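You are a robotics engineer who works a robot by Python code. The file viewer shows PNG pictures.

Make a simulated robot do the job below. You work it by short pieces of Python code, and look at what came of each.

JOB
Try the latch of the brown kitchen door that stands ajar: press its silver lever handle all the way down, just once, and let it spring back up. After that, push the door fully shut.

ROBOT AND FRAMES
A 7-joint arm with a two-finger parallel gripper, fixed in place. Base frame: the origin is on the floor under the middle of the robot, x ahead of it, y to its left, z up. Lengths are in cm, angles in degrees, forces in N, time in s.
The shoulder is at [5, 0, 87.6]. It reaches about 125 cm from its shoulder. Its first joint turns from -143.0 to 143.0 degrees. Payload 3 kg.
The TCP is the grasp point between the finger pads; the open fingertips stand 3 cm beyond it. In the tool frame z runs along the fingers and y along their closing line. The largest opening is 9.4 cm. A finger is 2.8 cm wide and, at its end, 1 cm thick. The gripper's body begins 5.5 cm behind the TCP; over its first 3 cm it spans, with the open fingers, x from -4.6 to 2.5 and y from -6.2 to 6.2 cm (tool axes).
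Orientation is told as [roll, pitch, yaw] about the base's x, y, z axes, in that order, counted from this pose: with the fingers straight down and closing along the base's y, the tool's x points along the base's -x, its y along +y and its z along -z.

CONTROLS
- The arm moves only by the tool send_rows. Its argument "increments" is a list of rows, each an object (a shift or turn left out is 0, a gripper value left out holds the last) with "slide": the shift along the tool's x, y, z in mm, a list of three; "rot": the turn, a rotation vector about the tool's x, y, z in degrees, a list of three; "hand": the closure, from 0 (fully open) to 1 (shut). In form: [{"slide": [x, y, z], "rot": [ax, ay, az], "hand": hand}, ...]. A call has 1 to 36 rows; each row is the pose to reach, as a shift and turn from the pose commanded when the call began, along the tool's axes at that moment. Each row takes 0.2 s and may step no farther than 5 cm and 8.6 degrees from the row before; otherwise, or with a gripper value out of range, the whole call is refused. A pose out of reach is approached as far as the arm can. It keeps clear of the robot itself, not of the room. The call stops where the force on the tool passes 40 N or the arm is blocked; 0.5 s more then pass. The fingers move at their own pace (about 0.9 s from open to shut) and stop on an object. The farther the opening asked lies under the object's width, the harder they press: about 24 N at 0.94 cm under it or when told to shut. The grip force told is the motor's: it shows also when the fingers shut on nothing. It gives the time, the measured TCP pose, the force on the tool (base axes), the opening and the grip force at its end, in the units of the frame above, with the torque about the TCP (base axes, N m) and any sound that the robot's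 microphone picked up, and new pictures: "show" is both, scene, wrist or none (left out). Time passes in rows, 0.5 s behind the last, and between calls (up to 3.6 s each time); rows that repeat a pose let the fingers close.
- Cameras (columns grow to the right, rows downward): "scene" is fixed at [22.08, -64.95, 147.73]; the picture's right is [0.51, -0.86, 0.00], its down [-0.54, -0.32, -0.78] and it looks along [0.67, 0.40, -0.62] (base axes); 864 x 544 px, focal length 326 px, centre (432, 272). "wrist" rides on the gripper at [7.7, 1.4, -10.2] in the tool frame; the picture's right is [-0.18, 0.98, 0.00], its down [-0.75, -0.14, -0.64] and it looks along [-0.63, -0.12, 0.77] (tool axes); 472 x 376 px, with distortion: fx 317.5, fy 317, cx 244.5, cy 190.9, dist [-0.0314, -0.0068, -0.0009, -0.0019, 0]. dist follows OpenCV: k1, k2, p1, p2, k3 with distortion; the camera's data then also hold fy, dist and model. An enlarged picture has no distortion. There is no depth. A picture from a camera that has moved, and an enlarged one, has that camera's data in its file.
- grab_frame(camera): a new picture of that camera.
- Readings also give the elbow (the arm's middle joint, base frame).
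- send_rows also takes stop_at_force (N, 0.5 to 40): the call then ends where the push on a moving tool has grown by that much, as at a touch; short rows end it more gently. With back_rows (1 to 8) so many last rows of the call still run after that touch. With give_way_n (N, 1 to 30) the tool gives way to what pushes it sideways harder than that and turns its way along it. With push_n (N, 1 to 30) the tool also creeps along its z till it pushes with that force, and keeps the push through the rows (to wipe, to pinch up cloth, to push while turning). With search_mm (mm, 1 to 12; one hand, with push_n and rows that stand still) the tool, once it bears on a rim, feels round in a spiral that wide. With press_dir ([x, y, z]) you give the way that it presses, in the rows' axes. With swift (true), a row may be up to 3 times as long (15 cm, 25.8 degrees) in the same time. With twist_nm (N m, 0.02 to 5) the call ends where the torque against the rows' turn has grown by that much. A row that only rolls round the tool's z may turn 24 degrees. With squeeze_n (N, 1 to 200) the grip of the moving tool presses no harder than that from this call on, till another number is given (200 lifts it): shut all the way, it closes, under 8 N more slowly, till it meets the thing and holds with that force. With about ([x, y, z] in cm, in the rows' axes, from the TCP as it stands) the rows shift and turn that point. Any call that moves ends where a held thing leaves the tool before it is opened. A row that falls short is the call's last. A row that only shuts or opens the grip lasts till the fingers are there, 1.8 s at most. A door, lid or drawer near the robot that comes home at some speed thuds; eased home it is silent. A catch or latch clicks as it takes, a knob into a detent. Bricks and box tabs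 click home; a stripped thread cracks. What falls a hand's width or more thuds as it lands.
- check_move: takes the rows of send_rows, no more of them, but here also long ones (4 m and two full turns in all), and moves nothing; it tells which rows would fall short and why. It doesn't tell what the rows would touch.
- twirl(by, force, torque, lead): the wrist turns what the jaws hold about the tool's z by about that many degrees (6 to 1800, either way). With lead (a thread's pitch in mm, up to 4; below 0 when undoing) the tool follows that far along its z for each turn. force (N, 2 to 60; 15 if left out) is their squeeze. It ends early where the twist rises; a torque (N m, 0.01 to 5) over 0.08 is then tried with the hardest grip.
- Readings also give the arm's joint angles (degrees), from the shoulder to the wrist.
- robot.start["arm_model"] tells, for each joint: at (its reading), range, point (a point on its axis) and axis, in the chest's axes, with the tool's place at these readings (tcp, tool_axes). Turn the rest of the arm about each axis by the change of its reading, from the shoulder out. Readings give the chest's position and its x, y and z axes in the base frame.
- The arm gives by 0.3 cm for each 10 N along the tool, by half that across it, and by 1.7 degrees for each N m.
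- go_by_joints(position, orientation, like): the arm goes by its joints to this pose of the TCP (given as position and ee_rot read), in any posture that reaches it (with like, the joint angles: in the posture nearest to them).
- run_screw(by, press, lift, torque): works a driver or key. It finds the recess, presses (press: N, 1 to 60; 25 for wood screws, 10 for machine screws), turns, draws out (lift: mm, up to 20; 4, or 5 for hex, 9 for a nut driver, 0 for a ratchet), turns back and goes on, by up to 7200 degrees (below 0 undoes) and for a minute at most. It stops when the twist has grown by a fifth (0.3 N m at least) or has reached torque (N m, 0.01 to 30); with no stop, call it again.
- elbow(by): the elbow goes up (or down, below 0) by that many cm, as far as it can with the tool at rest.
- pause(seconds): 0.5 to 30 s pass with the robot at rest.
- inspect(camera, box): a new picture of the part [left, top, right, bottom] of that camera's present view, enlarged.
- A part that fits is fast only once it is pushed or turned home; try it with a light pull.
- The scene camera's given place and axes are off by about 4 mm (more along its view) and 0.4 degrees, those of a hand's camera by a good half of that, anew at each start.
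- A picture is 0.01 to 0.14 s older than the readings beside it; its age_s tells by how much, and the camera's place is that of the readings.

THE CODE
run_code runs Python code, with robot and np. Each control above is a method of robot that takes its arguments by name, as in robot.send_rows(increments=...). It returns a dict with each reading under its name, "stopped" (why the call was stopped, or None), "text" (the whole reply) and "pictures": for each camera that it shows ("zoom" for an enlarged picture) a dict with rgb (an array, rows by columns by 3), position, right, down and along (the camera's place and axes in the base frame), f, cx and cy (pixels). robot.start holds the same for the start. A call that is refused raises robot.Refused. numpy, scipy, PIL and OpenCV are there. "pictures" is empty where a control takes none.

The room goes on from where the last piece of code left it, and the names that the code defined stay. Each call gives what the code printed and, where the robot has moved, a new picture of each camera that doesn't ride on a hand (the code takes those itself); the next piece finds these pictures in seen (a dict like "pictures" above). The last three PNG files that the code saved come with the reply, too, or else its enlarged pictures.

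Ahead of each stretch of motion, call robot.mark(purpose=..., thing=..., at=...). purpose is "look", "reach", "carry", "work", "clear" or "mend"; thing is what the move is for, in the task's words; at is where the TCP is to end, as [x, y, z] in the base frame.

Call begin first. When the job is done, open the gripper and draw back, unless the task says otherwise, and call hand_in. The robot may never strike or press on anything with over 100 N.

Request:
begin()

```text
The code runs in /workdir/runs/start0.
clock: 0.0
position: [57.18, 39.65, 115.93]
ee_rot: [-0.1, 0.0, 0.1]
ft_force: [0.6, -0.2, 0.1]
torque: [-0.01, 0.0, -0.01]
opening: 9.4
grasp_force: 0.1
joint angles: [-31.7, 11.1, -3.6, 12.7, 6.0, 31.9, 36.2]
elbow: [35.9, 24.27, 144.57]
chest position: [0.05, 0.02, 96.15]
chest axes: [[1.0, 0.0004, -0.0001], [-0.0004, 1.0, -0.0001], [0.0001, 0.0001, 1.0]]
at 0 s; pictures: scene
```

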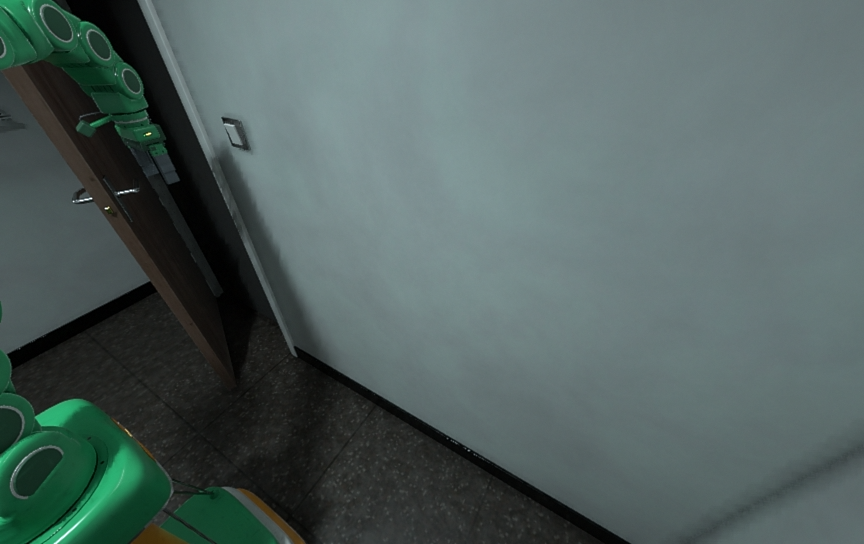

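```python
from PIL import Image
import json
print({k:v for k,v in robot.start.items() if k not in('pictures',)})
def sv(p,name):
    Image.fromarray(p['rgb']).save(name)
def meta(p): return {k:v for k,v in p.items() if k!='rgb'}
s0=robot.start['pictures']['scene']; print(meta(s0))
w0=robot.grab_frame(camera='wrist')['pictures']['wrist']; print(meta(w0))
Image.fromarray(w0['rgb']).resize((944,752),Image.LANCZOS).save('w0.png')
z0=robot.inspect(camera='scene',box=[40,140,200,260])['pictures']['zoom']; sv(z0,'z0.png'); print(meta(z0),z0['rgb'].shape)
z1=robot.inspect(camera='scene',box=[0,0,400,420])['pictures']['zoom']; sv(z1,'z1.png'); print(meta(z1),z1['rgb'].shape)
```

```text
{'stopped': None, 'text': 'clock: 0.0\nposition: [57.18, 39.65, 115.93]\nee_rot: [-0.1, 0.0, 0.1]\nft_force: [0.6, -0.2, 0.1]\ntorque: [-0.01, 0.0, -0.01]\nopening: 9.4\ngrasp_force: 0.1\njoint angles: [-31.7, 11.1, -3.6, 12.7, 6.0, 31.9, 36.2]\nelbow: [35.9, 24.27, 144.57]\nchest position: [0.05, 0.02, 96.15]\nchest axes: [[1.0, 0.0004, -0.0001], [-0.0004, 1.0, -0.0001], [0.0001, 0.0001, 1.0]]', 'clock': 0.0, 'position': [57.18, 39.65, 115.93], 'ee_rot': [-0.1, 0.0, 0.1], 'ft_force': [0.6, -0.2, 0.1], 'torque': [-0.01, 0.0, -0.01], 'opening': 9.4, 'grasp_force': 0.1, 'joint angles': [-31.7, 11.1, -3.6, 12.7, 6.0, 31.9, 36.2], 'elbow': [35.9, 24.27, 144.57], 'chest position': [0.05, 0.02, 96.15], 'chest axes': [[1.0, 0.0004, -0.0001], [-0.0004, 1.0, -0.0001], [0.0001, 0.0001, 1.0]], 'arm_model': {'at': [-31.67, 11.07, -3.57, 12.73, 6.01, 31.88, 36.16], 'range': [[-141.0, 141.0], [-24.0, 37.0], [-36.0, 36.0], [-17.0, 37.0], [-164.0, 164.0], [-39.0, 39.0], [-172.0, 172.0]], 'point': [[4.99, -0.01, -8.48], [8.95, 2.43, 15.63], [16.3, 7.57, 29.31], [35.6, 23.85, 48.52], [42.17, 28.66, 49.33], [57.13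, 39.6, 39.44], [57.13, 39.6, 33.44]], 'axis': [[0.0001, 0.0001, -1.0], [-1.575, 2.5533, 0.0001], [1.4244, 0.8787, -1.0949], [-2.3156, 3.235, -0.4162], [0.8032, 0.5876, 0.0982], [-1.7713, 2.4213, 0.0002], [0.0, 0.0, -1.0]], 'slides': [False, False, False, False, False, False, False], 'tcp': [57.13, 39.6, 19.94], 'tool_axes': [[-1.0, -0.0004, 0.0], [-0.0004, 1.0, 0.0], [0.0, 0.0, -1.0]]}}
{'position': array([ 22.08, -64.95, 147.73]), 'right': array([ 0.5102, -0.8601,  0.    ]), 'down': array([-0.5373, -0.3187, -0.7808]), 'along': array([ 0.6716,  0.3984, -0.6247]), 'f': 325.9, 'cx': 432.0, 'cy': 272.0, 'age_s': 0.098}
{'position': array([ 49.31,  41.  , 126.24]), 'right': array([1.832e-01, 9.831e-01, 3.000e-04]), 'down': array([ 0.754 , -0.1407,  0.6416]), 'along': array([ 0.6308, -0.1174, -0.767 ]), 'f': 317.5, 'cx': 244.5, 'cy': 190.9, 'fy': 317.0, 'dist': array([-0.0314, -0.0068, -0.0009, -0.0019,  0.    ]), 'model': 'radial', 'age_s': 0.018}
{'position': array([ 22.08, -64.95, 147.73]), 'right': array([ 0.5102, -0.8601,  0.    ]), 'down': array([-0.5373, -0.3187, -0.7808]), 'along': array([ 0.6716,  0.3984, -0.6247]), 'f': 1477.2, 'cx': 1846.4, 'cy': 598.4, 'age_s': 0.098} (544, 864, 3)
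{'position': array([ 22.08, -64.95, 147.73]), 'right': array([ 0.5102, -0.8601,  0.    ]), 'down': array([-0.5373, -0.3187, -0.7808]), 'along': array([ 0.6716,  0.3984, -0.6247]), 'f': 422.1, 'cx': 559.5, 'cy': 352.3, 'age_s': 0.098} (544, 864, 3)
at 0 s; pictures: w0.png, z0.png, z1.png
```

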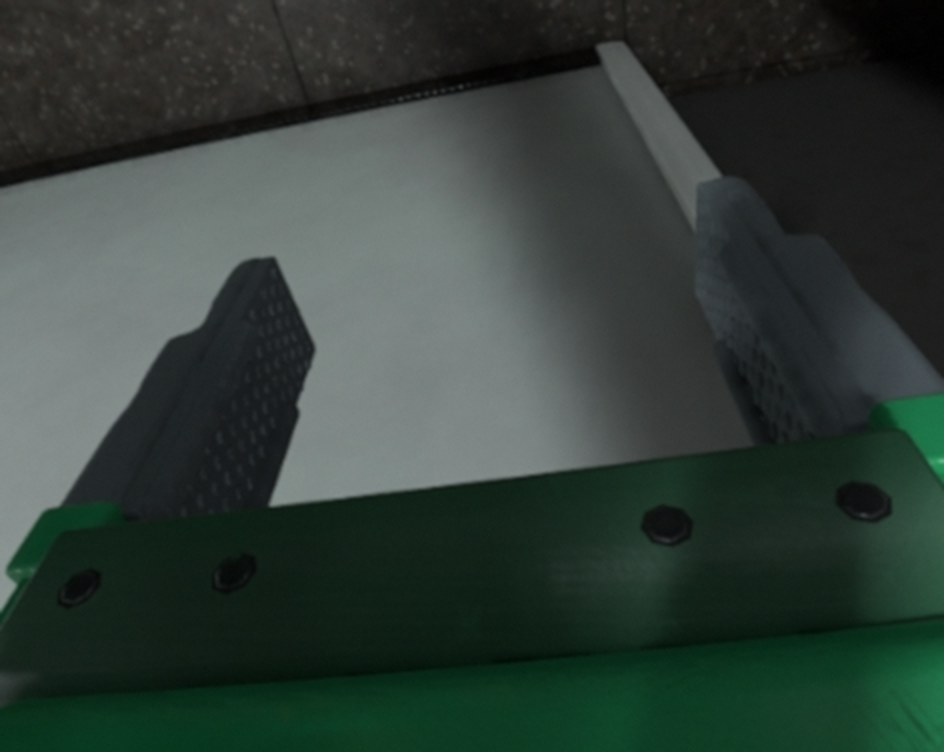

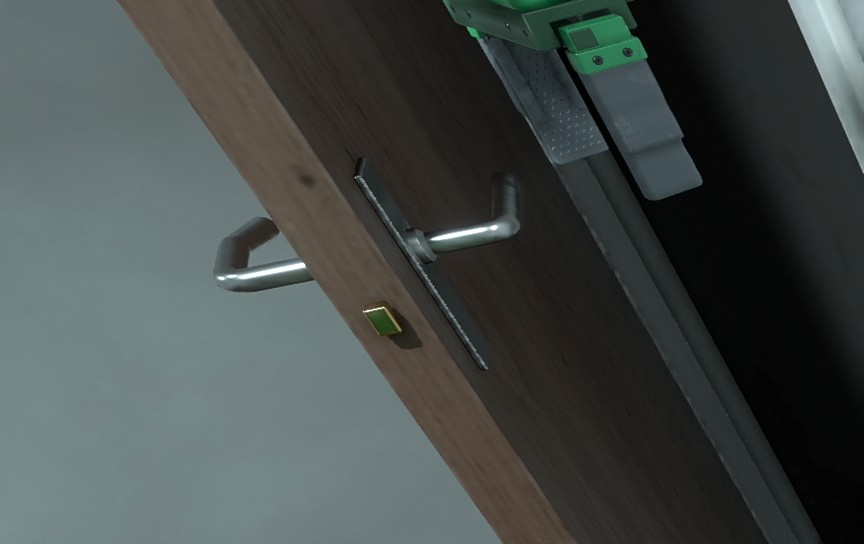

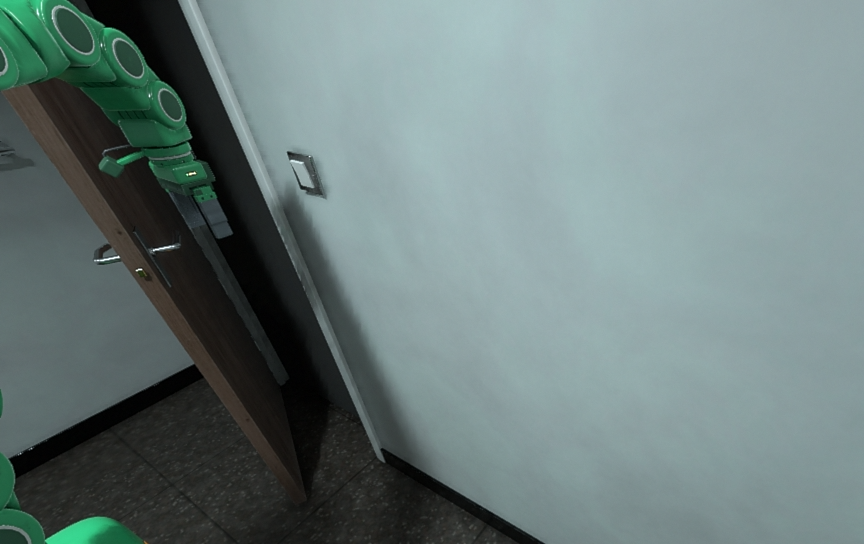

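```python
import cv2
def ray(p,u,v):
    if 'dist' in p and p.get('dist') is not None:
        K=np.array([[p['f'],0,p['cx']],[0,p.get('fy',p['f']),p['cy']],[0,0,1]])
        x,y=cv2.undistortPoints(np.array([[[u,v]]],float),K,np.array(p['dist'],float))[0,0]
    else:
        x,y=(u-p['cx'])/p['f'],(v-p['cy'])/p['f']
    d=np.array(p['right'])*x+np.array(p['down'])*y+np.array(p['along'])
    return np.array(p['position'],float),d/np.linalg.norm(d)
def onz(p,u,v,z=0):
    o,d=ray(p,u,v); return o+d*(z-o[2])/d[2]
def proj(p,P):
    q=np.array(P,float)-p['position']; x,y,z=q@p['right'],q@p['down'],q@p['along']
    if p.get('dist') is not None:
        K=np.array([[p['f'],0,p['cx']],[0,p.get('fy',p['f']),p['cy']],[0,0,1]])
        return cv2.projectPoints(np.array([[x,y,z]]),np.zeros(3),np.zeros(3),K,np.array(p['dist'],float))[0][0,0]
    return np.array([p['cx']+p['f']*x/z,p['cy']+p['f']*y/z])
np.set_printoptions(precision=2,suppress=True)
for n,uv in dict(frame=(296,358),base1=(400,416),base2=(600,541),doorcorner=(235,388),hingeside=(220,296),lw1=(150,294),lw2=(20,364)).items(): print(n,onz(s0,*uv))
def bright(p,g=0.55): return Image.fromarray((255*(p['rgb']/255.)**g).astype(np.uint8))
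z2=robot.inspect(camera='scene',box=[130,260,330,400])['pictures']['zoom']; bright(z2).save('z2.png')
z3=robot.inspect(camera='scene',box=[60,165,150,230])['pictures']['zoom']; bright(z3,.7).save('z3.png')
z4=robot.inspect(camera='scene',box=[0,0,280,200])['pictures']['zoom']; bright(z4,.6).save('z4.png')
print(meta(z2),meta(z3))
```

```text
frame [78.44 54.77  0.  ]
base1 [ 80.6  -12.84   0.  ]
base2 [  79.24 -100.8     0.  ]
doorcorner [50.22 66.78  0.  ]
hingeside [ 87.08 137.4    0.  ]
lw1 [ 64.36 179.55   0.  ]
lw2 [  0.22 179.04   0.  ]
{'position': array([ 22.08, -64.95, 147.73]), 'right': array([ 0.51, -0.86,  0.  ]), 'down': array([-0.54, -0.32, -0.78]), 'along': array([ 0.67,  0.4 , -0.62]), 'f': 1266.2, 'cx': 1216.9, 'cy': 46.6, 'age_s': 0.098} {'position': array([ 22.08, -64.95, 147.73]), 'right': array([ 0.51, -0.86,  0.  ]), 'down': array([-0.54, -0.32, -0.78]), 'along': array([ 0.67,  0.4 , -0.62]), 'f': 2727.2, 'cx': 3168.7, 'cy': 895.5, 'age_s': 0.098}
at 0 s; pictures: z2.png, z3.png, z4.png
```

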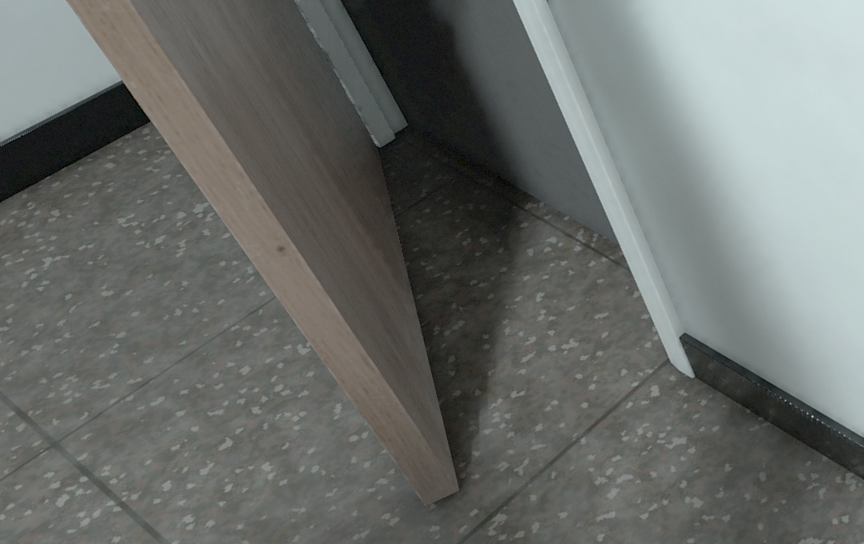

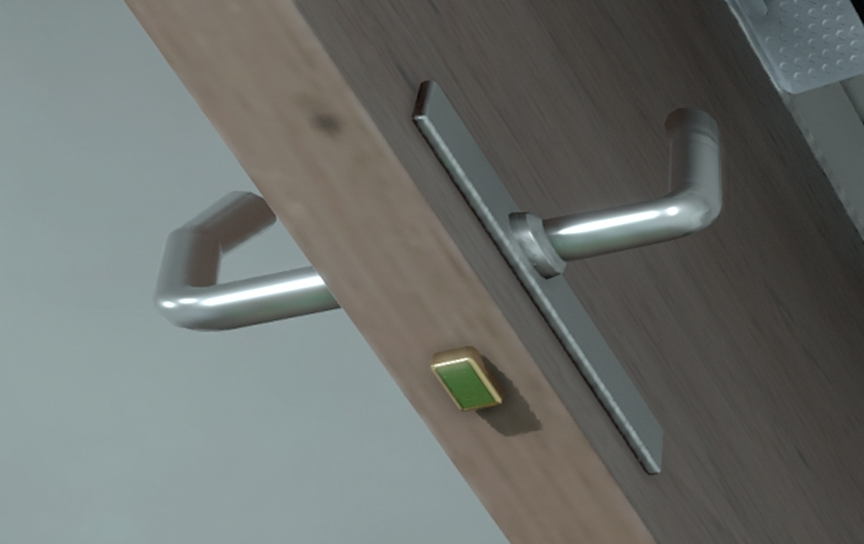

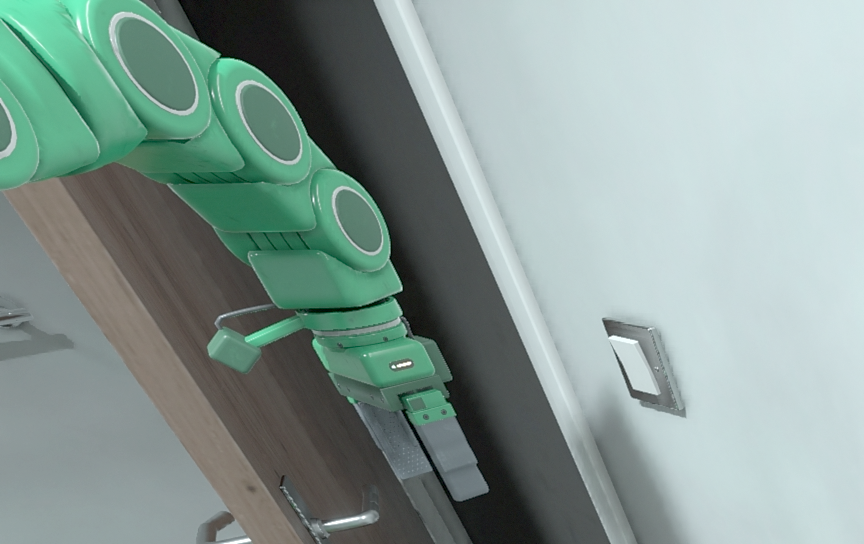

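```python
for zz in (0,0.8):
  print(zz)
  for n,uv in dict(cA=(425,505),cB=(459,490),far=(380,148),jamb=(395,140),jamb2=(408,125),fr1=(692,378),fr2=(672,364),skirt=(696,374),sk2=(863,487),back=(620,246),back2=(520,190)).items(): print(n,onz(z2,*uv,zz))
A=onz(z2,425,505,.8);B=onz(z2,459,490,.8);F=onz(z2,380,148,.8)
u=(F-B);u/=np.linalg.norm(u); n=np.array([-u[1],u[0],0]); print(u,n,np.linalg.norm(F-B),(A-B)@n,(A-B)@u)
def onpl(p,uv,P0,N):
    o,d=ray(p,*uv); return o+d*((P0-o)@N)/(d@N)
def loc(P): return np.array([(P-B)@u,(P-B)@n,P[2]])
for nm,uv in dict(e1=(125,0),e2=(510,543),e3=(293,0),e4=(655,543),latch=(470,375)).items():
    P=onpl(z3,uv,B,u);print(nm,P,loc(P))
for nm,uv in dict(ptop=(413,120),ptop2=(422,82),pbot=(648,474),rose=(527,247)).items():
    P=onpl(z3,uv,B,n);print(nm,P,loc(P))
```

```text
0
cA [47.8  68.71  0.  ]
cB [51.37 66.91  0.  ]
far [ 84.71 137.41   0.  ]
jamb [ 87.21 137.1    0.  ]
jamb2 [ 90.65 138.77   0.  ]
fr1 [79.01 54.71  0.  ]
fr2 [79.22 59.05  0.  ]
skirt [79.77 54.76  0.  ]
sk2 [78.47 22.07  0.  ]
back [90.54 83.97  0.  ]
back2 [ 90.43 108.17   0.  ]
0.8
cA [47.66 67.98  0.8 ]
cB [51.21 66.19  0.8 ]
far [ 84.37 136.31   0.8 ]
jamb [ 86.85 136.01   0.8 ]
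jamb2 [ 90.28 137.67   0.8 ]
fr1 [78.7  54.06  0.8 ]
fr2 [78.91 58.38  0.8 ]
skirt [79.46 54.11  0.8 ]
sk2 [78.17 21.6   0.8 ]
back [90.17 83.16  0.8 ]
back2 [ 90.06 107.23   0.8 ]
[0.43 0.9  0.  ] [-0.9   0.43  0.  ] 77.5676977279718 3.9716043752871575 0.10362259417782789
e1 [ 47.4   68.   114.26] [  0.     4.22 114.26]
e2 [47.42 67.98 93.25] [ 0.    4.19 93.25]
e3 [ 50.95  66.32 113.44] [  0.     0.29 113.44]
e4 [50.93 66.33 91.93] [-0.    0.31 91.93]
latch [49.22 67.13 99.78] [-0.    2.2  99.78]
ptop [ 52.55  69.02 108.01] [  3.12   0.   108.01]
ptop2 [ 54.26  72.65 108.08] [  7.14  -0.   108.08]
pbot [52.65 69.23 93.31] [ 3.36  0.   93.31]
rose [ 54.14  72.38 101.61] [  6.84   0.   101.61]
at 0 s; pictures: none, as the robot has not moved
```

```python
from scipy.optimize import least_squares
from scipy.spatial.transform import Rotation as Rot, Slerp
ez=np.array([0,0,1.])
B0=np.array([B[0],B[1],0])+0.25*n
def W(a,b,z): return B0+a*u+b*n+z*ez
def res(x):
    u0,z0_,s,L=x
    r=[]
    for P,uv in [(W(u0,-s,z0_),(697,209)),(W(u0,4+s,z0_),(183,309)),(W(u0,-1.3,z0_),(549,241)),(W(u0+L,-s,z0_),(692,127)),(W(u0+L,4+s,z0_),(194,243))]:
        r+=list(proj(z3,P)-uv)
    r.append((u0-5.5)*5)
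    return r
f=least_squares(res,[5.5,102,5.5,11]);print(f.x,f.fun)
u0,zh,so,L=f.x
print(W(u0,4+so,zh),W(u0+L,4+so,zh))
im=np.array(bright(z3,.7))
for s_ in (-so,4+so):
    for a in np.arange(0,15,2):
        p=proj(z3,W(u0+a,s_,zh)); cv2.circle(im,tuple(np.round(p).astype(int)),2,(255,0,0),-1)
for b in np.arange(-6,11,1):
    p=proj(z3,W(u0,b,zh)); cv2.circle(im,tuple(np.round(p).astype(int)),2,(255,255,0),-1)
Image.fromarray(im).save('fit.png')
am=robot.start['arm_model']
ch=np.array(robot.start['chest position'])
def fk(q):
    R=np.eye(3);t=np.zeros(3);pts=[]
    for i in range(7):
        p=np.array(am['point'][i]);a=np.array(am['axis'][i])
        pts.append(R@p+t+ch)
        Ri=Rot.from_rotvec(a*np.radians(q[i]-am['at'][i])).as_matrix()
        t=R@(p-Ri@p)+t;R=R@Ri
    return R@np.array(am['tcp'])+t+ch,R@np.array(am['tool_axes']).T,np.array(pts)
print(fk(am['at']))
```

```text
[  5.76 102.2    5.75   7.69] [ -4.47  -0.61 -10.78   1.04   1.01  -4.77   5.86  14.56   8.66  -8.96
   1.31]
[ 44.63  75.68 102.2 ] [ 47.92  82.63 102.2 ]
(array([ 57.18,  39.62, 116.09]), array([[-1., -0.,  0.],
       [-0.,  1.,  0.],
       [ 0.,  0., -1.]]), array([[  5.04,   0.01,  87.67],
       [  9.  ,   2.45, 111.78],
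       [ 16.35,   7.59, 125.46],
       [ 35.65,  23.87, 144.67],
       [ 42.22,  28.68, 145.48],
       [ 57.18,  39.62, 135.59],
       [ 57.18,  39.62, 129.59]]))
at 0 s; pictures: fit.png
```

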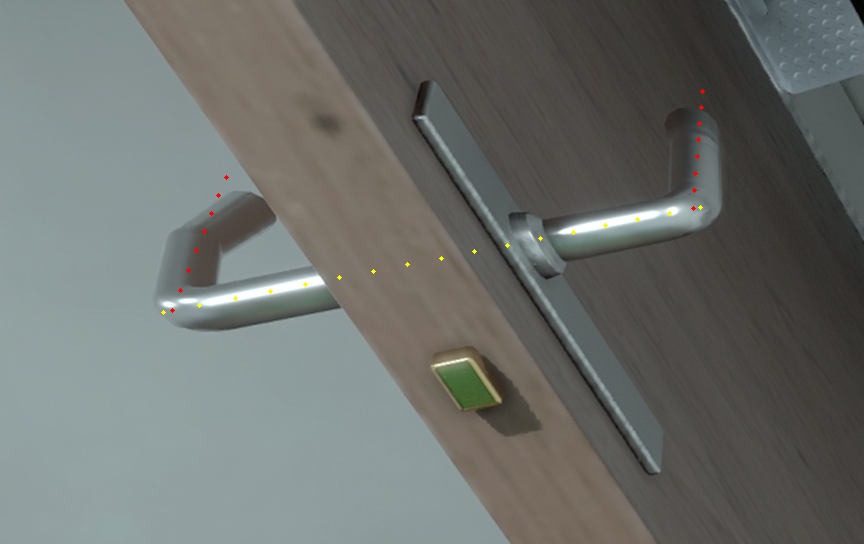

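```python
R0=np.diag([-1.,1,-1])
def Rof(r): return Rot.from_euler('xyz',r['ee_rot'],degrees=True).as_matrix()@R0
def pose(r): return np.array(r['position'],float),Rof(r)
def Rtool(fwd,tilt):
    t=np.radians(tilt); z=fwd*np.cos(t)-ez*np.sin(t); x=-ez*np.cos(t)-fwd*np.sin(t)
    return np.c_[x,np.cross(z,x),z]
def mkrows(cur,poses,hand=None):
    p0,Rc=cur;rows=[]
    for i,(p,R) in enumerate(poses):
        d=dict(slide=(Rc.T@(p-p0)*10).tolist(),rot=Rot.from_matrix(Rc.T@R).as_rotvec(degrees=True).tolist())
        if hand is not None: d['hand']=float(hand[i] if np.ndim(hand) else hand)
        rows.append(d)
    return rows
def steps(cur,poses):
    ps=[cur]+list(poses)
    return max(np.linalg.norm(a[0]-b[0]) for a,b in zip(ps,ps[1:])),max(np.degrees(Rot.from_matrix(a[1].T@b[1]).magnitude()) for a,b in zip(ps,ps[1:]))
def bez(P,t):
    P=[np.array(p,float) for p in P]
    while len(P)>1: P=[a*(1-t)+b*t for a,b in zip(P,P[1:])]
    return P[0]
def ease(t): return t*t*(3-2*t)
def curve(P,Ra,Rb,N):
    sl=Slerp([0,1],Rot.from_matrix([Ra,Rb]))
    return [(bez(P,ease(i/N)),sl(ease(i/N)).as_matrix()) for i in range(1,N+1)]
rng=np.array(am['range']);sc=np.linalg.norm(am['axis'],axis=1)
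def ik(p,R,q0):
    def f(q):
        pp,RR,_=fk(q); return np.r_[pp-p,30*Rot.from_matrix(RR.T@R).as_rotvec(),0.003*(q-q0)*sc]
    s=least_squares(f,np.clip(q0,rng[:,0]+.01,rng[:,1]-.01),bounds=(rng[:,0],rng[:,1])); return s.x,np.linalg.norm(s.fun[:6])
def L0(P): return np.array([(P-B0)@u,(P-B0)@n,P[2]])
def ddoor(P):
    a,b,z=L0(P); d1=np.hypot(max(-1.2-a,0,a-80),max(-b,0,b-4))
    d2=np.linalg.norm([max(4.5-a,0,a-20),max(-7-b,0,b-11),max(100-z,0,z-104.5)])
    return min(d1,d2)
hp=np.array([[x,y,z] for x in(-4.6,2.5) for y in(-6.2,6.2) for z in(-5.5,-12)]+[[0,0,3],[1.4,1,3],[-1.4,-1,3],[10.5,3.5,-9],[10.5,-1,-9]])
cur=pose(robot.start)
Ppre=W(11,21,108.5);Rpre=Rtool(-n,25)
path1=curve([cur[0],[42,48,114.5],[31,68,111],Ppre],cur[1],Rpre,20)
print(Ppre,steps(cur,path1))
q=np.array(am['at'])
for p,R in path1:
    q,e=ik(p,R,q);pts=fk(q)[2]
    arm=min(ddoor(a+(b-a)*t) for a,b in zip(pts,pts[1:]) for t in np.linspace(0,1,6))
    print(p,q.round(0),round(e,2),'hand',round(min(ddoor(p+R@h) for h in hp),1),'arm axis',round(arm,1))
rows1=mkrows(cur,path1,hand=np.clip(np.arange(1,21)/8,0,1))
print(robot.check_move(increments=rows1)['text'])
```

```text
[ 36.7   85.22 108.5 ] (np.float64(4.127286277425918), np.float64(5.177106121472581))
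[ 56.85  39.83 115.9 ] [-32.  11.  -4.  13.   6.  32.  37.] 0.0 hand 19.5 arm axis 26.1
[ 55.91  40.38 115.81] [-33.  11.  -4.  13.   6.  31.  38.] 0.0 hand 18.7 arm axis 25.1
[ 54.46  41.3  115.65] [-34.  10.  -5.  14.   6.  30.  41.] 0.0 hand 17.5 arm axis 23.7
[ 52.59  42.62 115.42] [-35.  10.  -6.  15.   5.  29.  44.] 0.0 hand 16.0 arm axis 22.0
[ 50.42  44.36 115.12] [-37.  10.  -8.  15.   5.  28.  49.] 0.0 hand 14.6 arm axis 20.3
[ 48.05  46.55 114.74] [-40.   9. -10.  16.   5.  27.  55.] 0.0 hand 12.1 arm axis 18.7
[ 45.62  49.16 114.3 ] [-42.  10. -12.  16.   4.  27.  62.] 0.0 hand 9.9 arm axis 17.3
[ 43.25  52.17 113.78] [-45.  10. -14.  15.   2.  27.  69.] 0.0 hand 8.0 arm axis 15.8
[ 41.04  55.51 113.22] [-48.  11. -16.  14.  -1.  28.  77.] 0.0 hand 6.0 arm axis 15.2
[ 39.11  59.11 112.62] [-50.  12. -17.  12.  -5.  30.  84.] 0.0 hand 5.6 arm axis 15.7
[ 37.53  62.85 112.  ] [-53.  14. -17.  10. -12.  33.  89.] 0.0 hand 7.7 arm axis 17.1
[ 36.34  66.63 111.38] [-57.  17. -16.   7. -22.  36.  92.] 0.0 hand 8.2 arm axis 19.2
[ 35.58  70.33 110.78] [-65.  20. -12.   3. -37.  39.  88.] 0.0 hand 8.0 arm axis 21.6
[ 35.22  73.82 110.23] [-77.  23.  -5.  -0. -52.  39.  82.] 2.02 hand 6.7 arm axis 22.8
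[ 35.21  77.   109.73] [-77.  23.  -6.  -0. -55.  38.  84.] 4.84 hand 6.6 arm axis 22.8
[ 35.45  79.77 109.31] [-78.  24.  -6.   0. -58.  38.  86.] 7.39 hand 7.0 arm axis 22.7
[ 35.85  82.06 108.97] [-78.  24.  -6.   0. -60.  37.  87.] 9.54 hand 7.4 arm axis 22.5
[ 36.26  83.77 108.71] [-79.  24.  -6.   0. -62.  36.  88.] 11.18 hand 7.7 arm axis 22.3
[ 36.58  84.85 108.55] [-79.  25.  -7.   0. -63.  36.  89.] 12.23 hand 7.8 arm axis 22.1
[ 36.7   85.22 108.5 ] [-79.  25.  -7.   0. -63.  36.  89.] 12.6 hand 7.8 arm axis 22.0
would fall short: row 15, 16, 17, 18, 19, 20 (row 15: joint 6 at its end (1 is at the shoulder); short by 2.0 cm and 2.0 degrees; no clear posture reaches the last pose from here; it does with the tool turned by [11.0, -5.0, 27.0] degrees about the base axes)
at 0 s; pictures: scene
```

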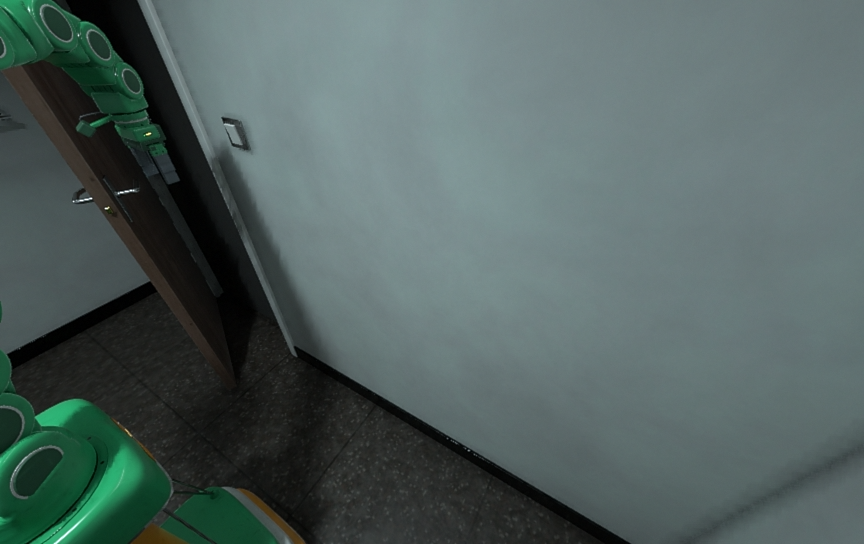

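```python
def fw(al): a=np.radians(al); return np.sin(a)*u-np.cos(a)*n
def rotabout(ps,c,ax,deg):
    Rr=Rot.from_rotvec(ax*np.radians(deg)).as_matrix(); return c+Rr@(ps[0]-c),Rr@ps[1]
for al in (25,30,35,40,45):
    print('alpha',al)
    q=np.array([-60,15,-10,10,-40,30,60.])
    top=(W(14,9.75,104.7),Rtool(fw(al),5))
    for nm,ps in [('pre',(top[0]-13*fw(al)+3.5*ez,Rtool(fw(al),18))),('top',top),('d20',rotabout(top,W(5.7,0,102.2),n,20)),('d45',rotabout(top,W(5.7,0,102.2),n,45))]:
        q,e=ik(*ps,q);pts=fk(q)[2]
        arm=min(ddoor(a+(b-a)*t) for a,b in zip(pts,pts[1:]) for t in np.linspace(0,1,6))
        print(' ',nm,ps[0],q.round(0),round(e,2),'arm',round(arm,1),'min n body',round(min(L0(ps[0]+ps[1]@h)[1] for h in hp[:8])-4,1))
```

```text
alpha 25
  pre [ 35.16  83.19 108.2 ] [-80.  25.  -7.   1. -69.  31.  81.] 4.17 arm 22.8 min n body 18.4
  top [ 48.16  83.12 104.7 ] [-72.  27.  -7.   2. -83.  26.  90.] 6.56 arm 10.0 min n body 7.7
  d20 [ 48.31  83.44 101.71] [-72.  27.  -7.   1. -74.  27.  68.] 7.68 arm 9.7 min n body 7.7
  d45 [47.87 82.52 98.1 ] [-72.  27.  -6.   1. -66.  29.  44.] 8.85 arm 9.8 min n body 7.7
alpha 30
  pre [ 35.2   82.06 108.2 ] [-80.  25.  -7.   1. -68.  30.  80.] 1.89 arm 22.5 min n body 17.2
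  top [ 48.16  83.12 104.7 ] [-72.  27.  -7.   2. -83.  25.  90.] 5.23 arm 9.6 min n body 7.0
  d20 [ 48.31  83.44 101.71] [-71.  27.  -7.   1. -72.  26.  66.] 6.39 arm 9.3 min n body 7.0
  d45 [47.87 82.52 98.1 ] [-71.  27.  -6.   0. -63.  29.  41.] 7.77 arm 9.3 min n body 7.0
alpha 35
  pre [ 35.34  80.94 108.2 ] [-74.  24. -11.   3. -65.  29.  84.] 0.0 arm 22.1 min n body 16.0
  top [ 48.16  83.12 104.7 ] [-71.  27.  -7.   2. -83.  24.  90.] 3.94 arm 9.2 min n body 6.4
  d20 [ 48.31  83.44 101.71] [-71.  27.  -6.   1. -70.  25.  64.] 5.13 arm 8.9 min n body 6.4
  d45 [47.87 82.52 98.1 ] [-71.  27.  -6.  -0. -59.  28.  39.] 6.72 arm 8.8 min n body 6.4
alpha 40
  pre [ 35.58  79.83 108.2 ] [-64.  21. -18.   7. -58.  26.  93.] 0.0 arm 21.4 min n body 14.6
  top [ 48.16  83.12 104.7 ] [-71.  27.  -7.   2. -83.  22.  89.] 2.69 arm 8.7 min n body 5.7
  d20 [ 48.31  83.44 101.71] [-70.  27.  -6.   1. -67.  24.  61.] 3.9 arm 8.4 min n body 5.7
  d45 [47.87 82.52 98.1 ] [-70.  27.  -6.  -1. -55.  27.  36.] 5.71 arm 8.2 min n body 5.7
alpha 45
  pre [ 35.92  78.74 108.2 ] [-57.  20. -23.   9. -52.  24.  96.] 0.0 arm 20.7 min n body 13.3
  top [ 48.16  83.12 104.7 ] [-70.  27.  -7.   2. -83.  21.  89.] 1.49 arm 8.2 min n body 5.0
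  d20 [ 48.31  83.44 101.71] [-70.  27.  -6.   0. -64.  23.  58.] 2.72 arm 7.9 min n body 5.0
  d45 [47.87 82.52 98.1 ] [-70.  27.  -5.  -1. -50.  27.  33.] 4.75 arm 7.6 min n body 5.0
at 0 s; pictures: none, as the robot has not moved
```

```python
import time
def chk(poses,c=None):
    return robot.check_move(increments=mkrows(c or cur,poses))['text']
t0=time.time()
for th in (10,25):
  for al in (30,35,40,45,50):
    Rt=Rtool(fw(al),th)
    top=(W(13.7,9.75,103.2)-Rt@np.array([1.4,0,1.0]),Rt)
    c=W(5.7,0,102.2)
    ps=[path1[8],(top[0]-13*fw(al)+3.5*ez,Rtool(fw(al),25)),top]+[rotabout(top,c,n,a) for a in (15,30,40,50)]
    print(th,al,chk(ps)[:130])
print(time.time()-t0)
print(robot.check_move(increments=mkrows(cur,ps[:2])))
```

```text
10 30 would fall short: row 6, 7 (row 6: the arm can't take that pose from this posture; short by 1.3 cm and 9.0 degrees; no clear postu
10 35 would fall short: row 7 (row 7: the arm can't take that pose from this posture; short by 0.8 cm and 7.0 degrees; no clear posture 
10 40 every row is in reach
10 45 every row is in reach
10 50 every row is in reach
25 30 would fall short: row 4, 5, 6, 7 (row 4: the arm can't take that pose from this posture; short by 0.5 cm and 4.0 degrees; no clear
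25 35 would fall short: row 5, 6, 7 (row 5: the arm can't take that pose from this posture; short by 1.6 cm and 12.0 degrees; no clear p
25 40 would fall short: row 5, 6, 7 (row 5: the arm can't take that pose from this posture; short by 0.8 cm and 5.0 degrees; no clear po
25 45 would fall short: row 6, 7 (row 6: the arm can't take that pose from this posture; short by 1.3 cm and 9.0 degrees; no clear postu
25 50 would fall short: row 6, 7 (row 6: the arm can't take that pose from this posture; short by 0.6 cm and 5.0 degrees; no clear postu
2.6680715084075928
{'stopped': None, 'text': 'every row is in reach', 'every row is in reach': '', 'pictures': {}}
at 0 s; pictures: scene
```

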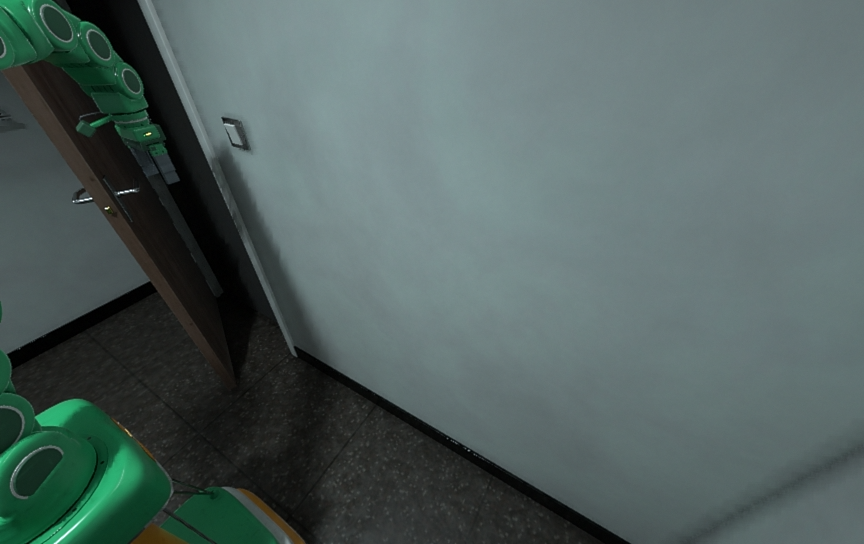

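```python
Ppre=W(6,20,108);Rpre=Rtool(fw(39),26)
path1=curve([cur[0],[41,46,114.5],[31,62,111],Ppre],cur[1],Rpre,18)
print(Ppre,steps(cur,path1))
q=np.array(am['at'])
for p,R in path1:
    q,e=ik(p,R,q);pts=fk(q)[2]
    arm=min(ddoor(a+(b-a)*t) for a,b in zip(pts,pts[1:]) for t in np.linspace(0,1,6))
    print(p,q.round(0),round(e,2),'hand',round(min(ddoor(p+R@h) for h in hp),1),'arm axis',round(arm,1))
rows1=mkrows(cur,path1,hand=np.clip(np.arange(1,19)/8,0,1))
print(robot.check_move(increments=rows1)['text'])
```

```text
[ 35.47  80.27 108.  ] (np.float64(4.109045858643875), np.float64(5.418315845382293))
[ 56.75  39.82 115.89] [-32.  11.  -4.  13.   6.  31.  36.] 0.0 hand 19.5 arm axis 26.1
[ 55.54  40.34 115.78] [-33.  10.  -4.  14.   6.  30.  37.] 0.0 hand 18.8 arm axis 25.3
[ 53.69  41.22 115.58] [-34.  10.  -5.  15.   6.  29.  38.] 0.0 hand 17.9 arm axis 24.2
[ 51.37  42.5  115.29] [-36.   9.  -6.  16.   6.  27.  40.] 0.0 hand 16.9 arm axis 23.0
[ 48.74  44.22 114.92] [-38.   9.  -8.  17.   7.  25.  43.] 0.0 hand 14.8 arm axis 21.8
[ 45.99  46.41 114.45] [-41.   8. -10.  18.   7.  23.  47.] 0.0 hand 12.8 arm axis 21.1
[ 43.28  49.04 113.88] [-44.   8. -12.  18.   7.  22.  51.] 0.0 hand 11.4 arm axis 20.5
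[ 40.76  52.09 113.25] [-47.   8. -15.  18.   6.  21.  57.] 0.0 hand 10.1 arm axis 19.9
[ 38.58  55.49 112.55] [-49.   9. -18.  18.   5.  20.  64.] 0.0 hand 9.7 arm axis 19.9
[ 36.83  59.13 111.83] [-51.   9. -21.  16.   2.  21.  71.] 0.0 hand 10.7 arm axis 20.3
[ 35.55  62.9  111.1 ] [-52.  11. -23.  15.  -3.  22.  77.] 0.0 hand 9.3 arm axis 21.1
[ 34.77  66.65 110.39] [-52.  12. -24.  13. -10.  23.  83.] 0.0 hand 8.8 arm axis 21.9
[ 34.43  70.23 109.73] [-53.  14. -25.  11. -17.  24.  87.] 0.0 hand 8.3 arm axis 22.8
[ 34.45  73.48 109.15] [-54.  16. -24.   9. -26.  26.  88.] 0.0 hand 6.8 arm axis 23.3
[ 34.71  76.25 108.67] [-56.  18. -22.   7. -35.  27.  87.] 0.0 hand 6.2 arm axis 22.5
[ 35.06  78.4  108.31] [-59.  20. -20.   6. -42.  28.  85.] 0.0 hand 6.5 arm axis 22.0
[ 35.35  79.79 108.08] [-62.  21. -18.   4. -48.  28.  83.] 0.0 hand 6.7 arm axis 21.7
[ 35.47  80.27 108.  ] [-63.  22. -17.   4. -50.  28.  82.] 0.0 hand 6.7 arm axis 21.6
every row is in reach
at 0 s; pictures: scene
```

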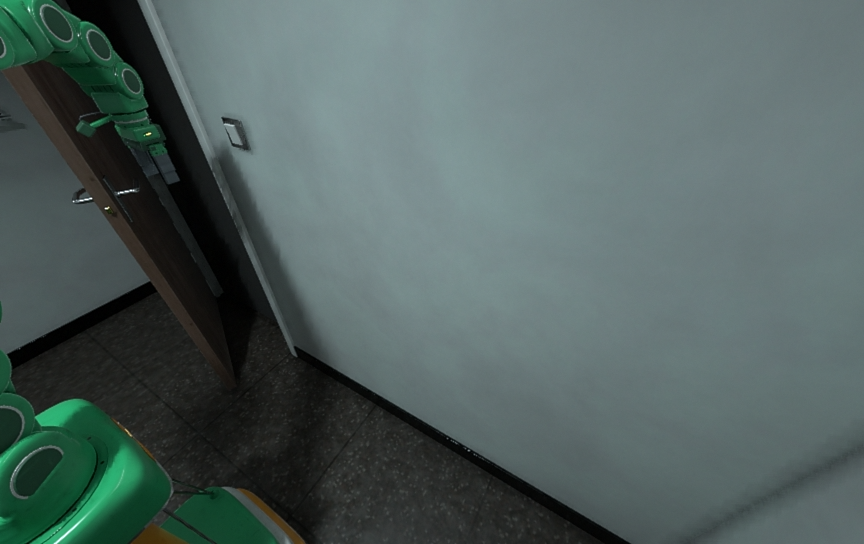

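```python
robot.mark(purpose='reach',thing='silver lever handle of the brown kitchen door',at=Ppre.round(1).tolist())
r1=robot.send_rows(increments=rows1,show='wrist');print(r1['text'])
cmd=path1[-1]
w1=r1['pictures']['wrist']
def big(p,name,g=.7,k=2): bright(p,g).resize((p['rgb'].shape[1]*k,p['rgb'].shape[0]*k),Image.LANCZOS).save(name)
w1=robot.grab_frame(camera='wrist')['pictures']['wrist']
big(w1,'w1.png');print(meta(w1))
z5=robot.inspect(camera='scene',box=[0,130,170,240])['pictures']['zoom']; bright(z5,.7).save('z5.png')
```

```text
clock: 4.2
position: [35.3, 80.22, 108.18]
ee_rot: [0.4, -64.1, 13.3]
ft_force: [0.5, 0.5, 0.2]
torque: [0.01, 0.02, -0.03]
opening: 0.0
grasp_force: 18.2
joint angles: [-42.2, 19.3, -29.5, 5.7, -37.2, 26.7, 90.2]
elbow: [11.4, 48.68, 123.06]
joints allow a turn about the tool's z of: [90.0, -270.0]
chest position: [0.04, 0.02, 96.15]
chest axes: [[1.0, 0.0004, 0.0], [-0.0004, 1.0, -0.0001], [0.0, 0.0001, 1.0]]
{'position': array([ 22.76,  78.54, 105.69]), 'right': array([-0.15,  0.97,  0.17]), 'down': array([-0.21, -0.2 ,  0.96]), 'along': array([0.97, 0.11, 0.23]), 'f': 317.5, 'cx': 244.5, 'cy': 190.9, 'fy': 317.0, 'dist': array([-0.03, -0.01, -0.  , -0.  ,  0.  ]), 'model': 'radial', 'age_s': 0.034}
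at 4 s; pictures: scene, w1.png, z5.png
```

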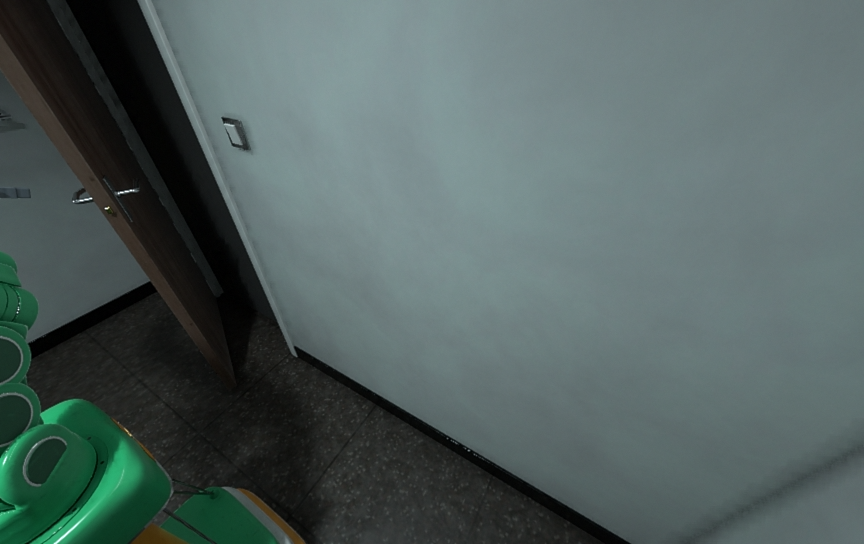

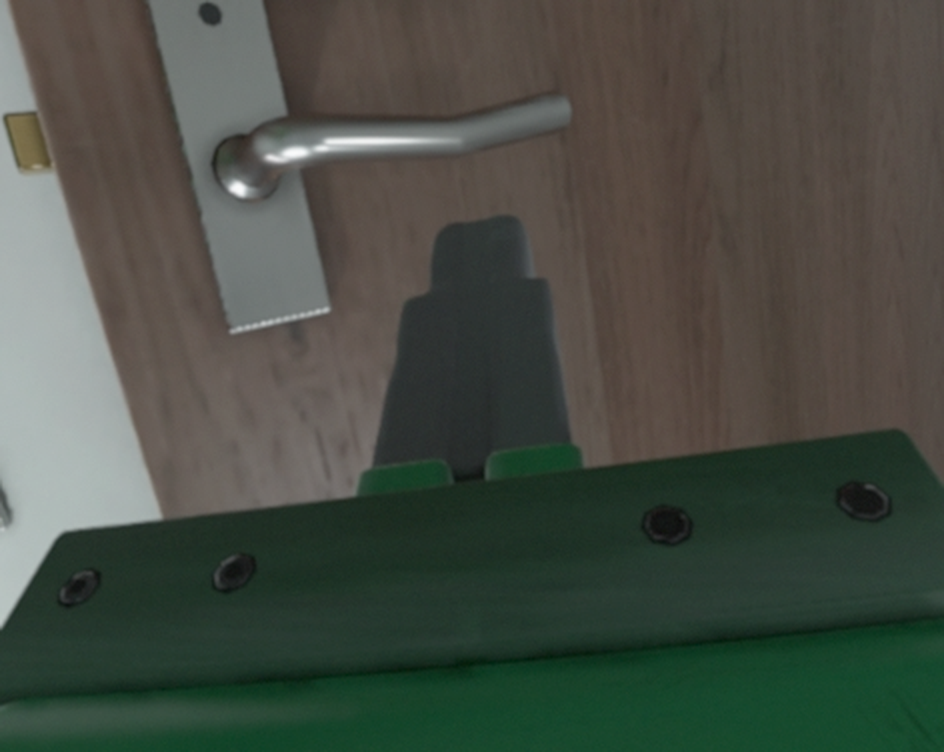

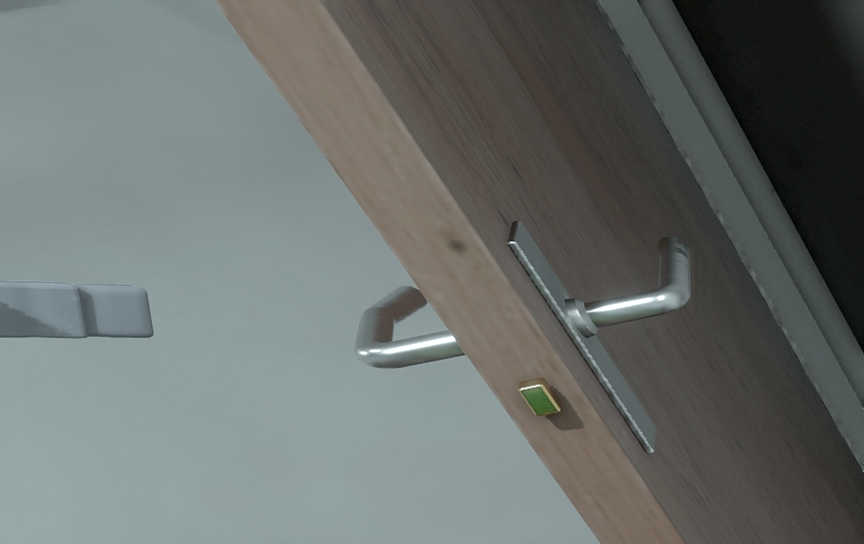

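```python
def tri(obs):
    Am=np.zeros((3,3));b=np.zeros(3)
    rs=[ray(p,*uv) for p,uv in obs]
    for o,d in rs:
        M=np.eye(3)-np.outer(d,d);Am+=M;b+=M@o
    P=np.linalg.solve(Am,b); return P,[round(float(np.linalg.norm(np.cross(P-o,d))),2) for o,d in rs]
h=lambda x,y:(x/2-.25,y/2-.25)
for nm,a,b in [('elbow',h(283,141),(187,305)),('mid',h(458,137),(193,246)),('tip',h(566,110),(252,207)),('latch',h(12,143),(452,388))]:
    P,e=tri([(w1,a),(z3,b)]);print(nm,P,L0(P),e)
for nn in (4,4.6):
  for nm,a in [('edge1',h(10,0)),('edge2',h(163,517)),('ptl',h(231,332)),('ptr',h(330,312)),('rose',h(244,167)),('screw',h(210,13))]:
    P=onpl(w1,a,W(0,nn,0),n);print(nn,nm,L0(P))
p,R=pose(r1)
for t in ([0,-1,3],[1.2,-1,3],[-1.2,-1,3],[0,-1,0]): print(t,proj(z5,p+R@np.array(t)))
for t in ([1.4,-1,3],[1.4,1,3],[1.4,-1.4,0],[2.5,-6.2,-5.5],[2.5,6.2,-5.5]): print(t,2*proj(w1,p+R@np.array(t)))
for a in [(437,225),(520,215),(403,300),(548,279),(373,465),(570,445)]:
    print(a,R.T@(onpl(w1,h(*a),p+R@np.array([1.4,0,0]),R[:,0])-p))
for a in [(60,533),(903,430)]:
    print(a,R.T@(onpl(w1,h(*a),p+R@np.array([2.5,0,0]),R[:,0])-p))
zw=robot.inspect(camera='wrist',box=[0,0,300,190])['pictures']['zoom'];bright(zw,.8).save('zw.png');print(zw['rgb'].shape,meta(zw))
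```

```text
elbow [ 45.09  75.95 101.96] [  6.2    9.46 101.96] [0.16, 0.16]
mid [ 47.32  81.83 102.18] [ 12.47   9.96 102.18] [0.03, 0.03]
tip [ 50.5   87.01 101.31] [ 18.52   9.29 101.31] [0.03, 0.03]
latch [48.36 66.27 99.83] [-1.15  2.36 99.83] [0.04, 0.04]
4 edge1 [-0.06  4.   95.62]
4 edge2 [ -0.12   4.   114.25]
4 ptl [  4.14   4.   107.86]
4 ptr [  8.32   4.   107.94]
4 rose [  6.21   4.   101.66]
4 screw [ 6.31  4.   95.98]
4.6 edge1 [-0.08  4.6  95.85]
4.6 edge2 [ -0.14   4.6  114.06]
4.6 ptl [  4.03   4.6  107.81]
4.6 ptr [  8.11   4.6  107.89]
4.6 rose [  6.05   4.6  101.75]
4.6 screw [ 6.14  4.6  96.2 ]
[0, -1, 3] [141.95 309.96]
[1.2, -1, 3] [145.28 330.88]
[-1.2, -1, 3] [138.61 288.91]
[0, -1, 0] [ 66.07 308.18]
[1.4, -1, 3] [439.83 234.02]
[1.4, 1, 3] [526.87 219.11]
[1.4, -1.4, 0] [410.18 309.55]
[2.5, -6.2, -5.5] [-21.65 538.38]
[2.5, 6.2, -5.5] [1043.78  404.16]
(437, 225) [ 1.4  -1.11  3.53]
(520, 215) [1.4  0.84 3.3 ]
(403, 300) [ 1.4  -1.6   0.41]
(548, 279) [1.4  1.27 0.33]
(373, 465) [ 1.4  -1.57 -3.99]
(570, 445) [ 1.4   1.26 -4.1 ]
(60, 533) [ 2.5  -4.99 -5.55]
(903, 430) [ 2.5   4.71 -5.58]
(376, 472, 3) {'position': array([ 22.76,  78.54, 105.69]), 'right': array([-0.15,  0.97,  0.17]), 'down': array([-0.21, -0.2 ,  0.96]), 'along': array([0.97, 0.11, 0.23]), 'f': 484.7, 'cx': 385.6, 'cy': 308.3, 'age_s': 0.034}
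at 4 s; pictures: zw.png
```

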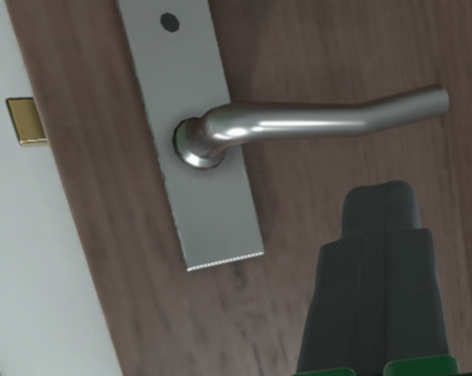

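```python
C=W(6.1,0,101.8)
def presspose(phi,al,th,k,rad=9.0,lift=0.,zc=1.0):
    Rt=Rtool(fw(al),th)
    K=W(6.1+rad,9.65,102.56+lift)
    Kp,_=rotabout((K,Rt),C,n,phi)
    Rr=Rot.from_rotvec(n*np.radians(k*phi)).as_matrix()@Rt
    return Kp-Rr@np.array([1.4,0,zc]),Rr
radial=np.array([.45,.89,0])
for al in (39,42,45):
  for th,k in ((5,1),(6,.75),(8,.6)):
    out=[]
    for m in (0,1,2,3):
        ps=[presspose(a,al,th,k) for a in (0,15,30,40,50)]
        t=chk([(p+m*radial,R) for p,R in ps],cmd)
        out.append('ok' if t.startswith('every') else t[18:t.find('(')])
    print(al,th,k,out)
```

```text
39 5 1 ['ok', 'ok', 'row 5 ', 'row 4, 5 ']
39 6 0.75 ['ok', 'ok', 'ok', 'ok']
39 8 0.6 ['ok', 'ok', 'ok', 'ok']
42 5 1 ['ok', 'ok', 'ok', 'row 5 ']
42 6 0.75 ['ok', 'ok', 'ok', 'ok']
42 8 0.6 ['ok', 'ok', 'ok', 'ok']
45 5 1 ['ok', 'ok', 'ok', 'ok']
45 6 0.75 ['ok', 'ok', 'ok', 'ok']
45 8 0.6 ['ok', 'ok', 'ok', 'ok']
at 4 s; pictures: scene
```

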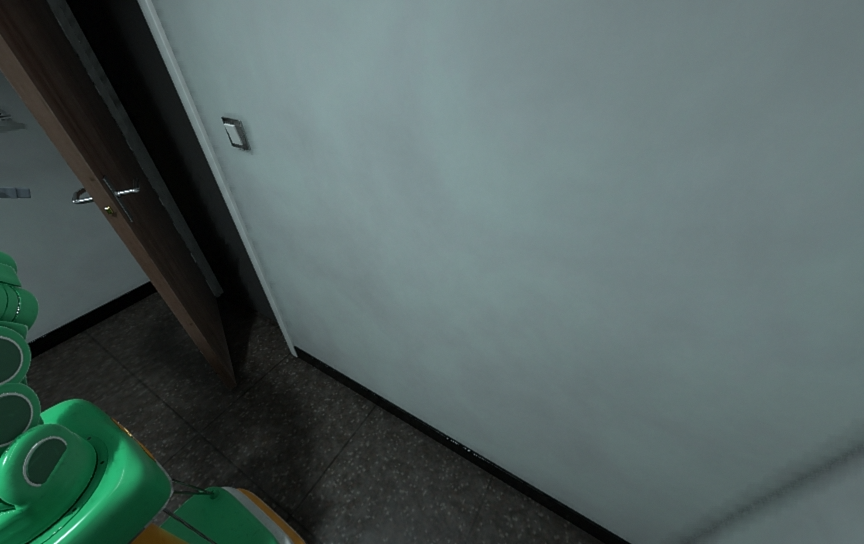

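```python
AL,TH,KK=39,7,.75
cur=pose(r1)
hov=presspose(0,AL,TH,KK,lift=0.9)
path2=curve([cur[0],cur[0]+5*fw(AL)-.5*ez,hov[0]-2*fw(AL)+1.5*ez,hov[0]],cur[1],hov[1],9)
for p,R in path2: print(L0(p+R@np.array([1.4,0,3.3])))
robot.mark(purpose='reach',thing='silver lever handle of the brown kitchen door',at=hov[0].round(1).tolist())
r2=robot.send_rows(increments=mkrows(cur,path2));print(r2['text'],hov[0])
cmd=hov
w2=robot.grab_frame(camera='wrist')['pictures']['wrist'];big(w2,'w2.png')
z6=robot.inspect(camera='scene',box=[60,165,150,230])['pictures']['zoom']; bright(z6,.7).save('z6.png')
```

```text
[  7.71  17.88 105.45]
[  8.67  16.73 105.36]
[ 10.11  15.06 105.17]
[ 11.82  13.14 104.86]
[ 13.51  11.28 104.47]
[ 14.92   9.73 104.02]
[ 15.88   8.65 103.61]
[ 16.38   8.06 103.3 ]
[ 16.54   7.88 103.18]
clock: 6.3
position: [48.15, 84.01, 104.85]
ee_rot: [-0.7, -82.9, 14.2]
ft_force: [0.3, 0.1, 0.5]
torque: [0.03, 0.02, -0.04]
opening: 0.0
grasp_force: 18.1
joint angles: [-42.0, 26.2, -25.5, 4.0, -75.7, 25.6, 97.1]
elbow: [19.81, 52.32, 112.27]
joints allow a turn about the tool's z of: [100.0, -280.0]
chest position: [0.04, 0.02, 96.15]
chest axes: [[1.0, 0.0004, -0.0001], [-0.0004, 1.0, -0.0001], [0.0001, 0.0001, 1.0]] [ 47.92  83.88 104.97]
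at 6 s; pictures: scene, w2.png, z6.png
```

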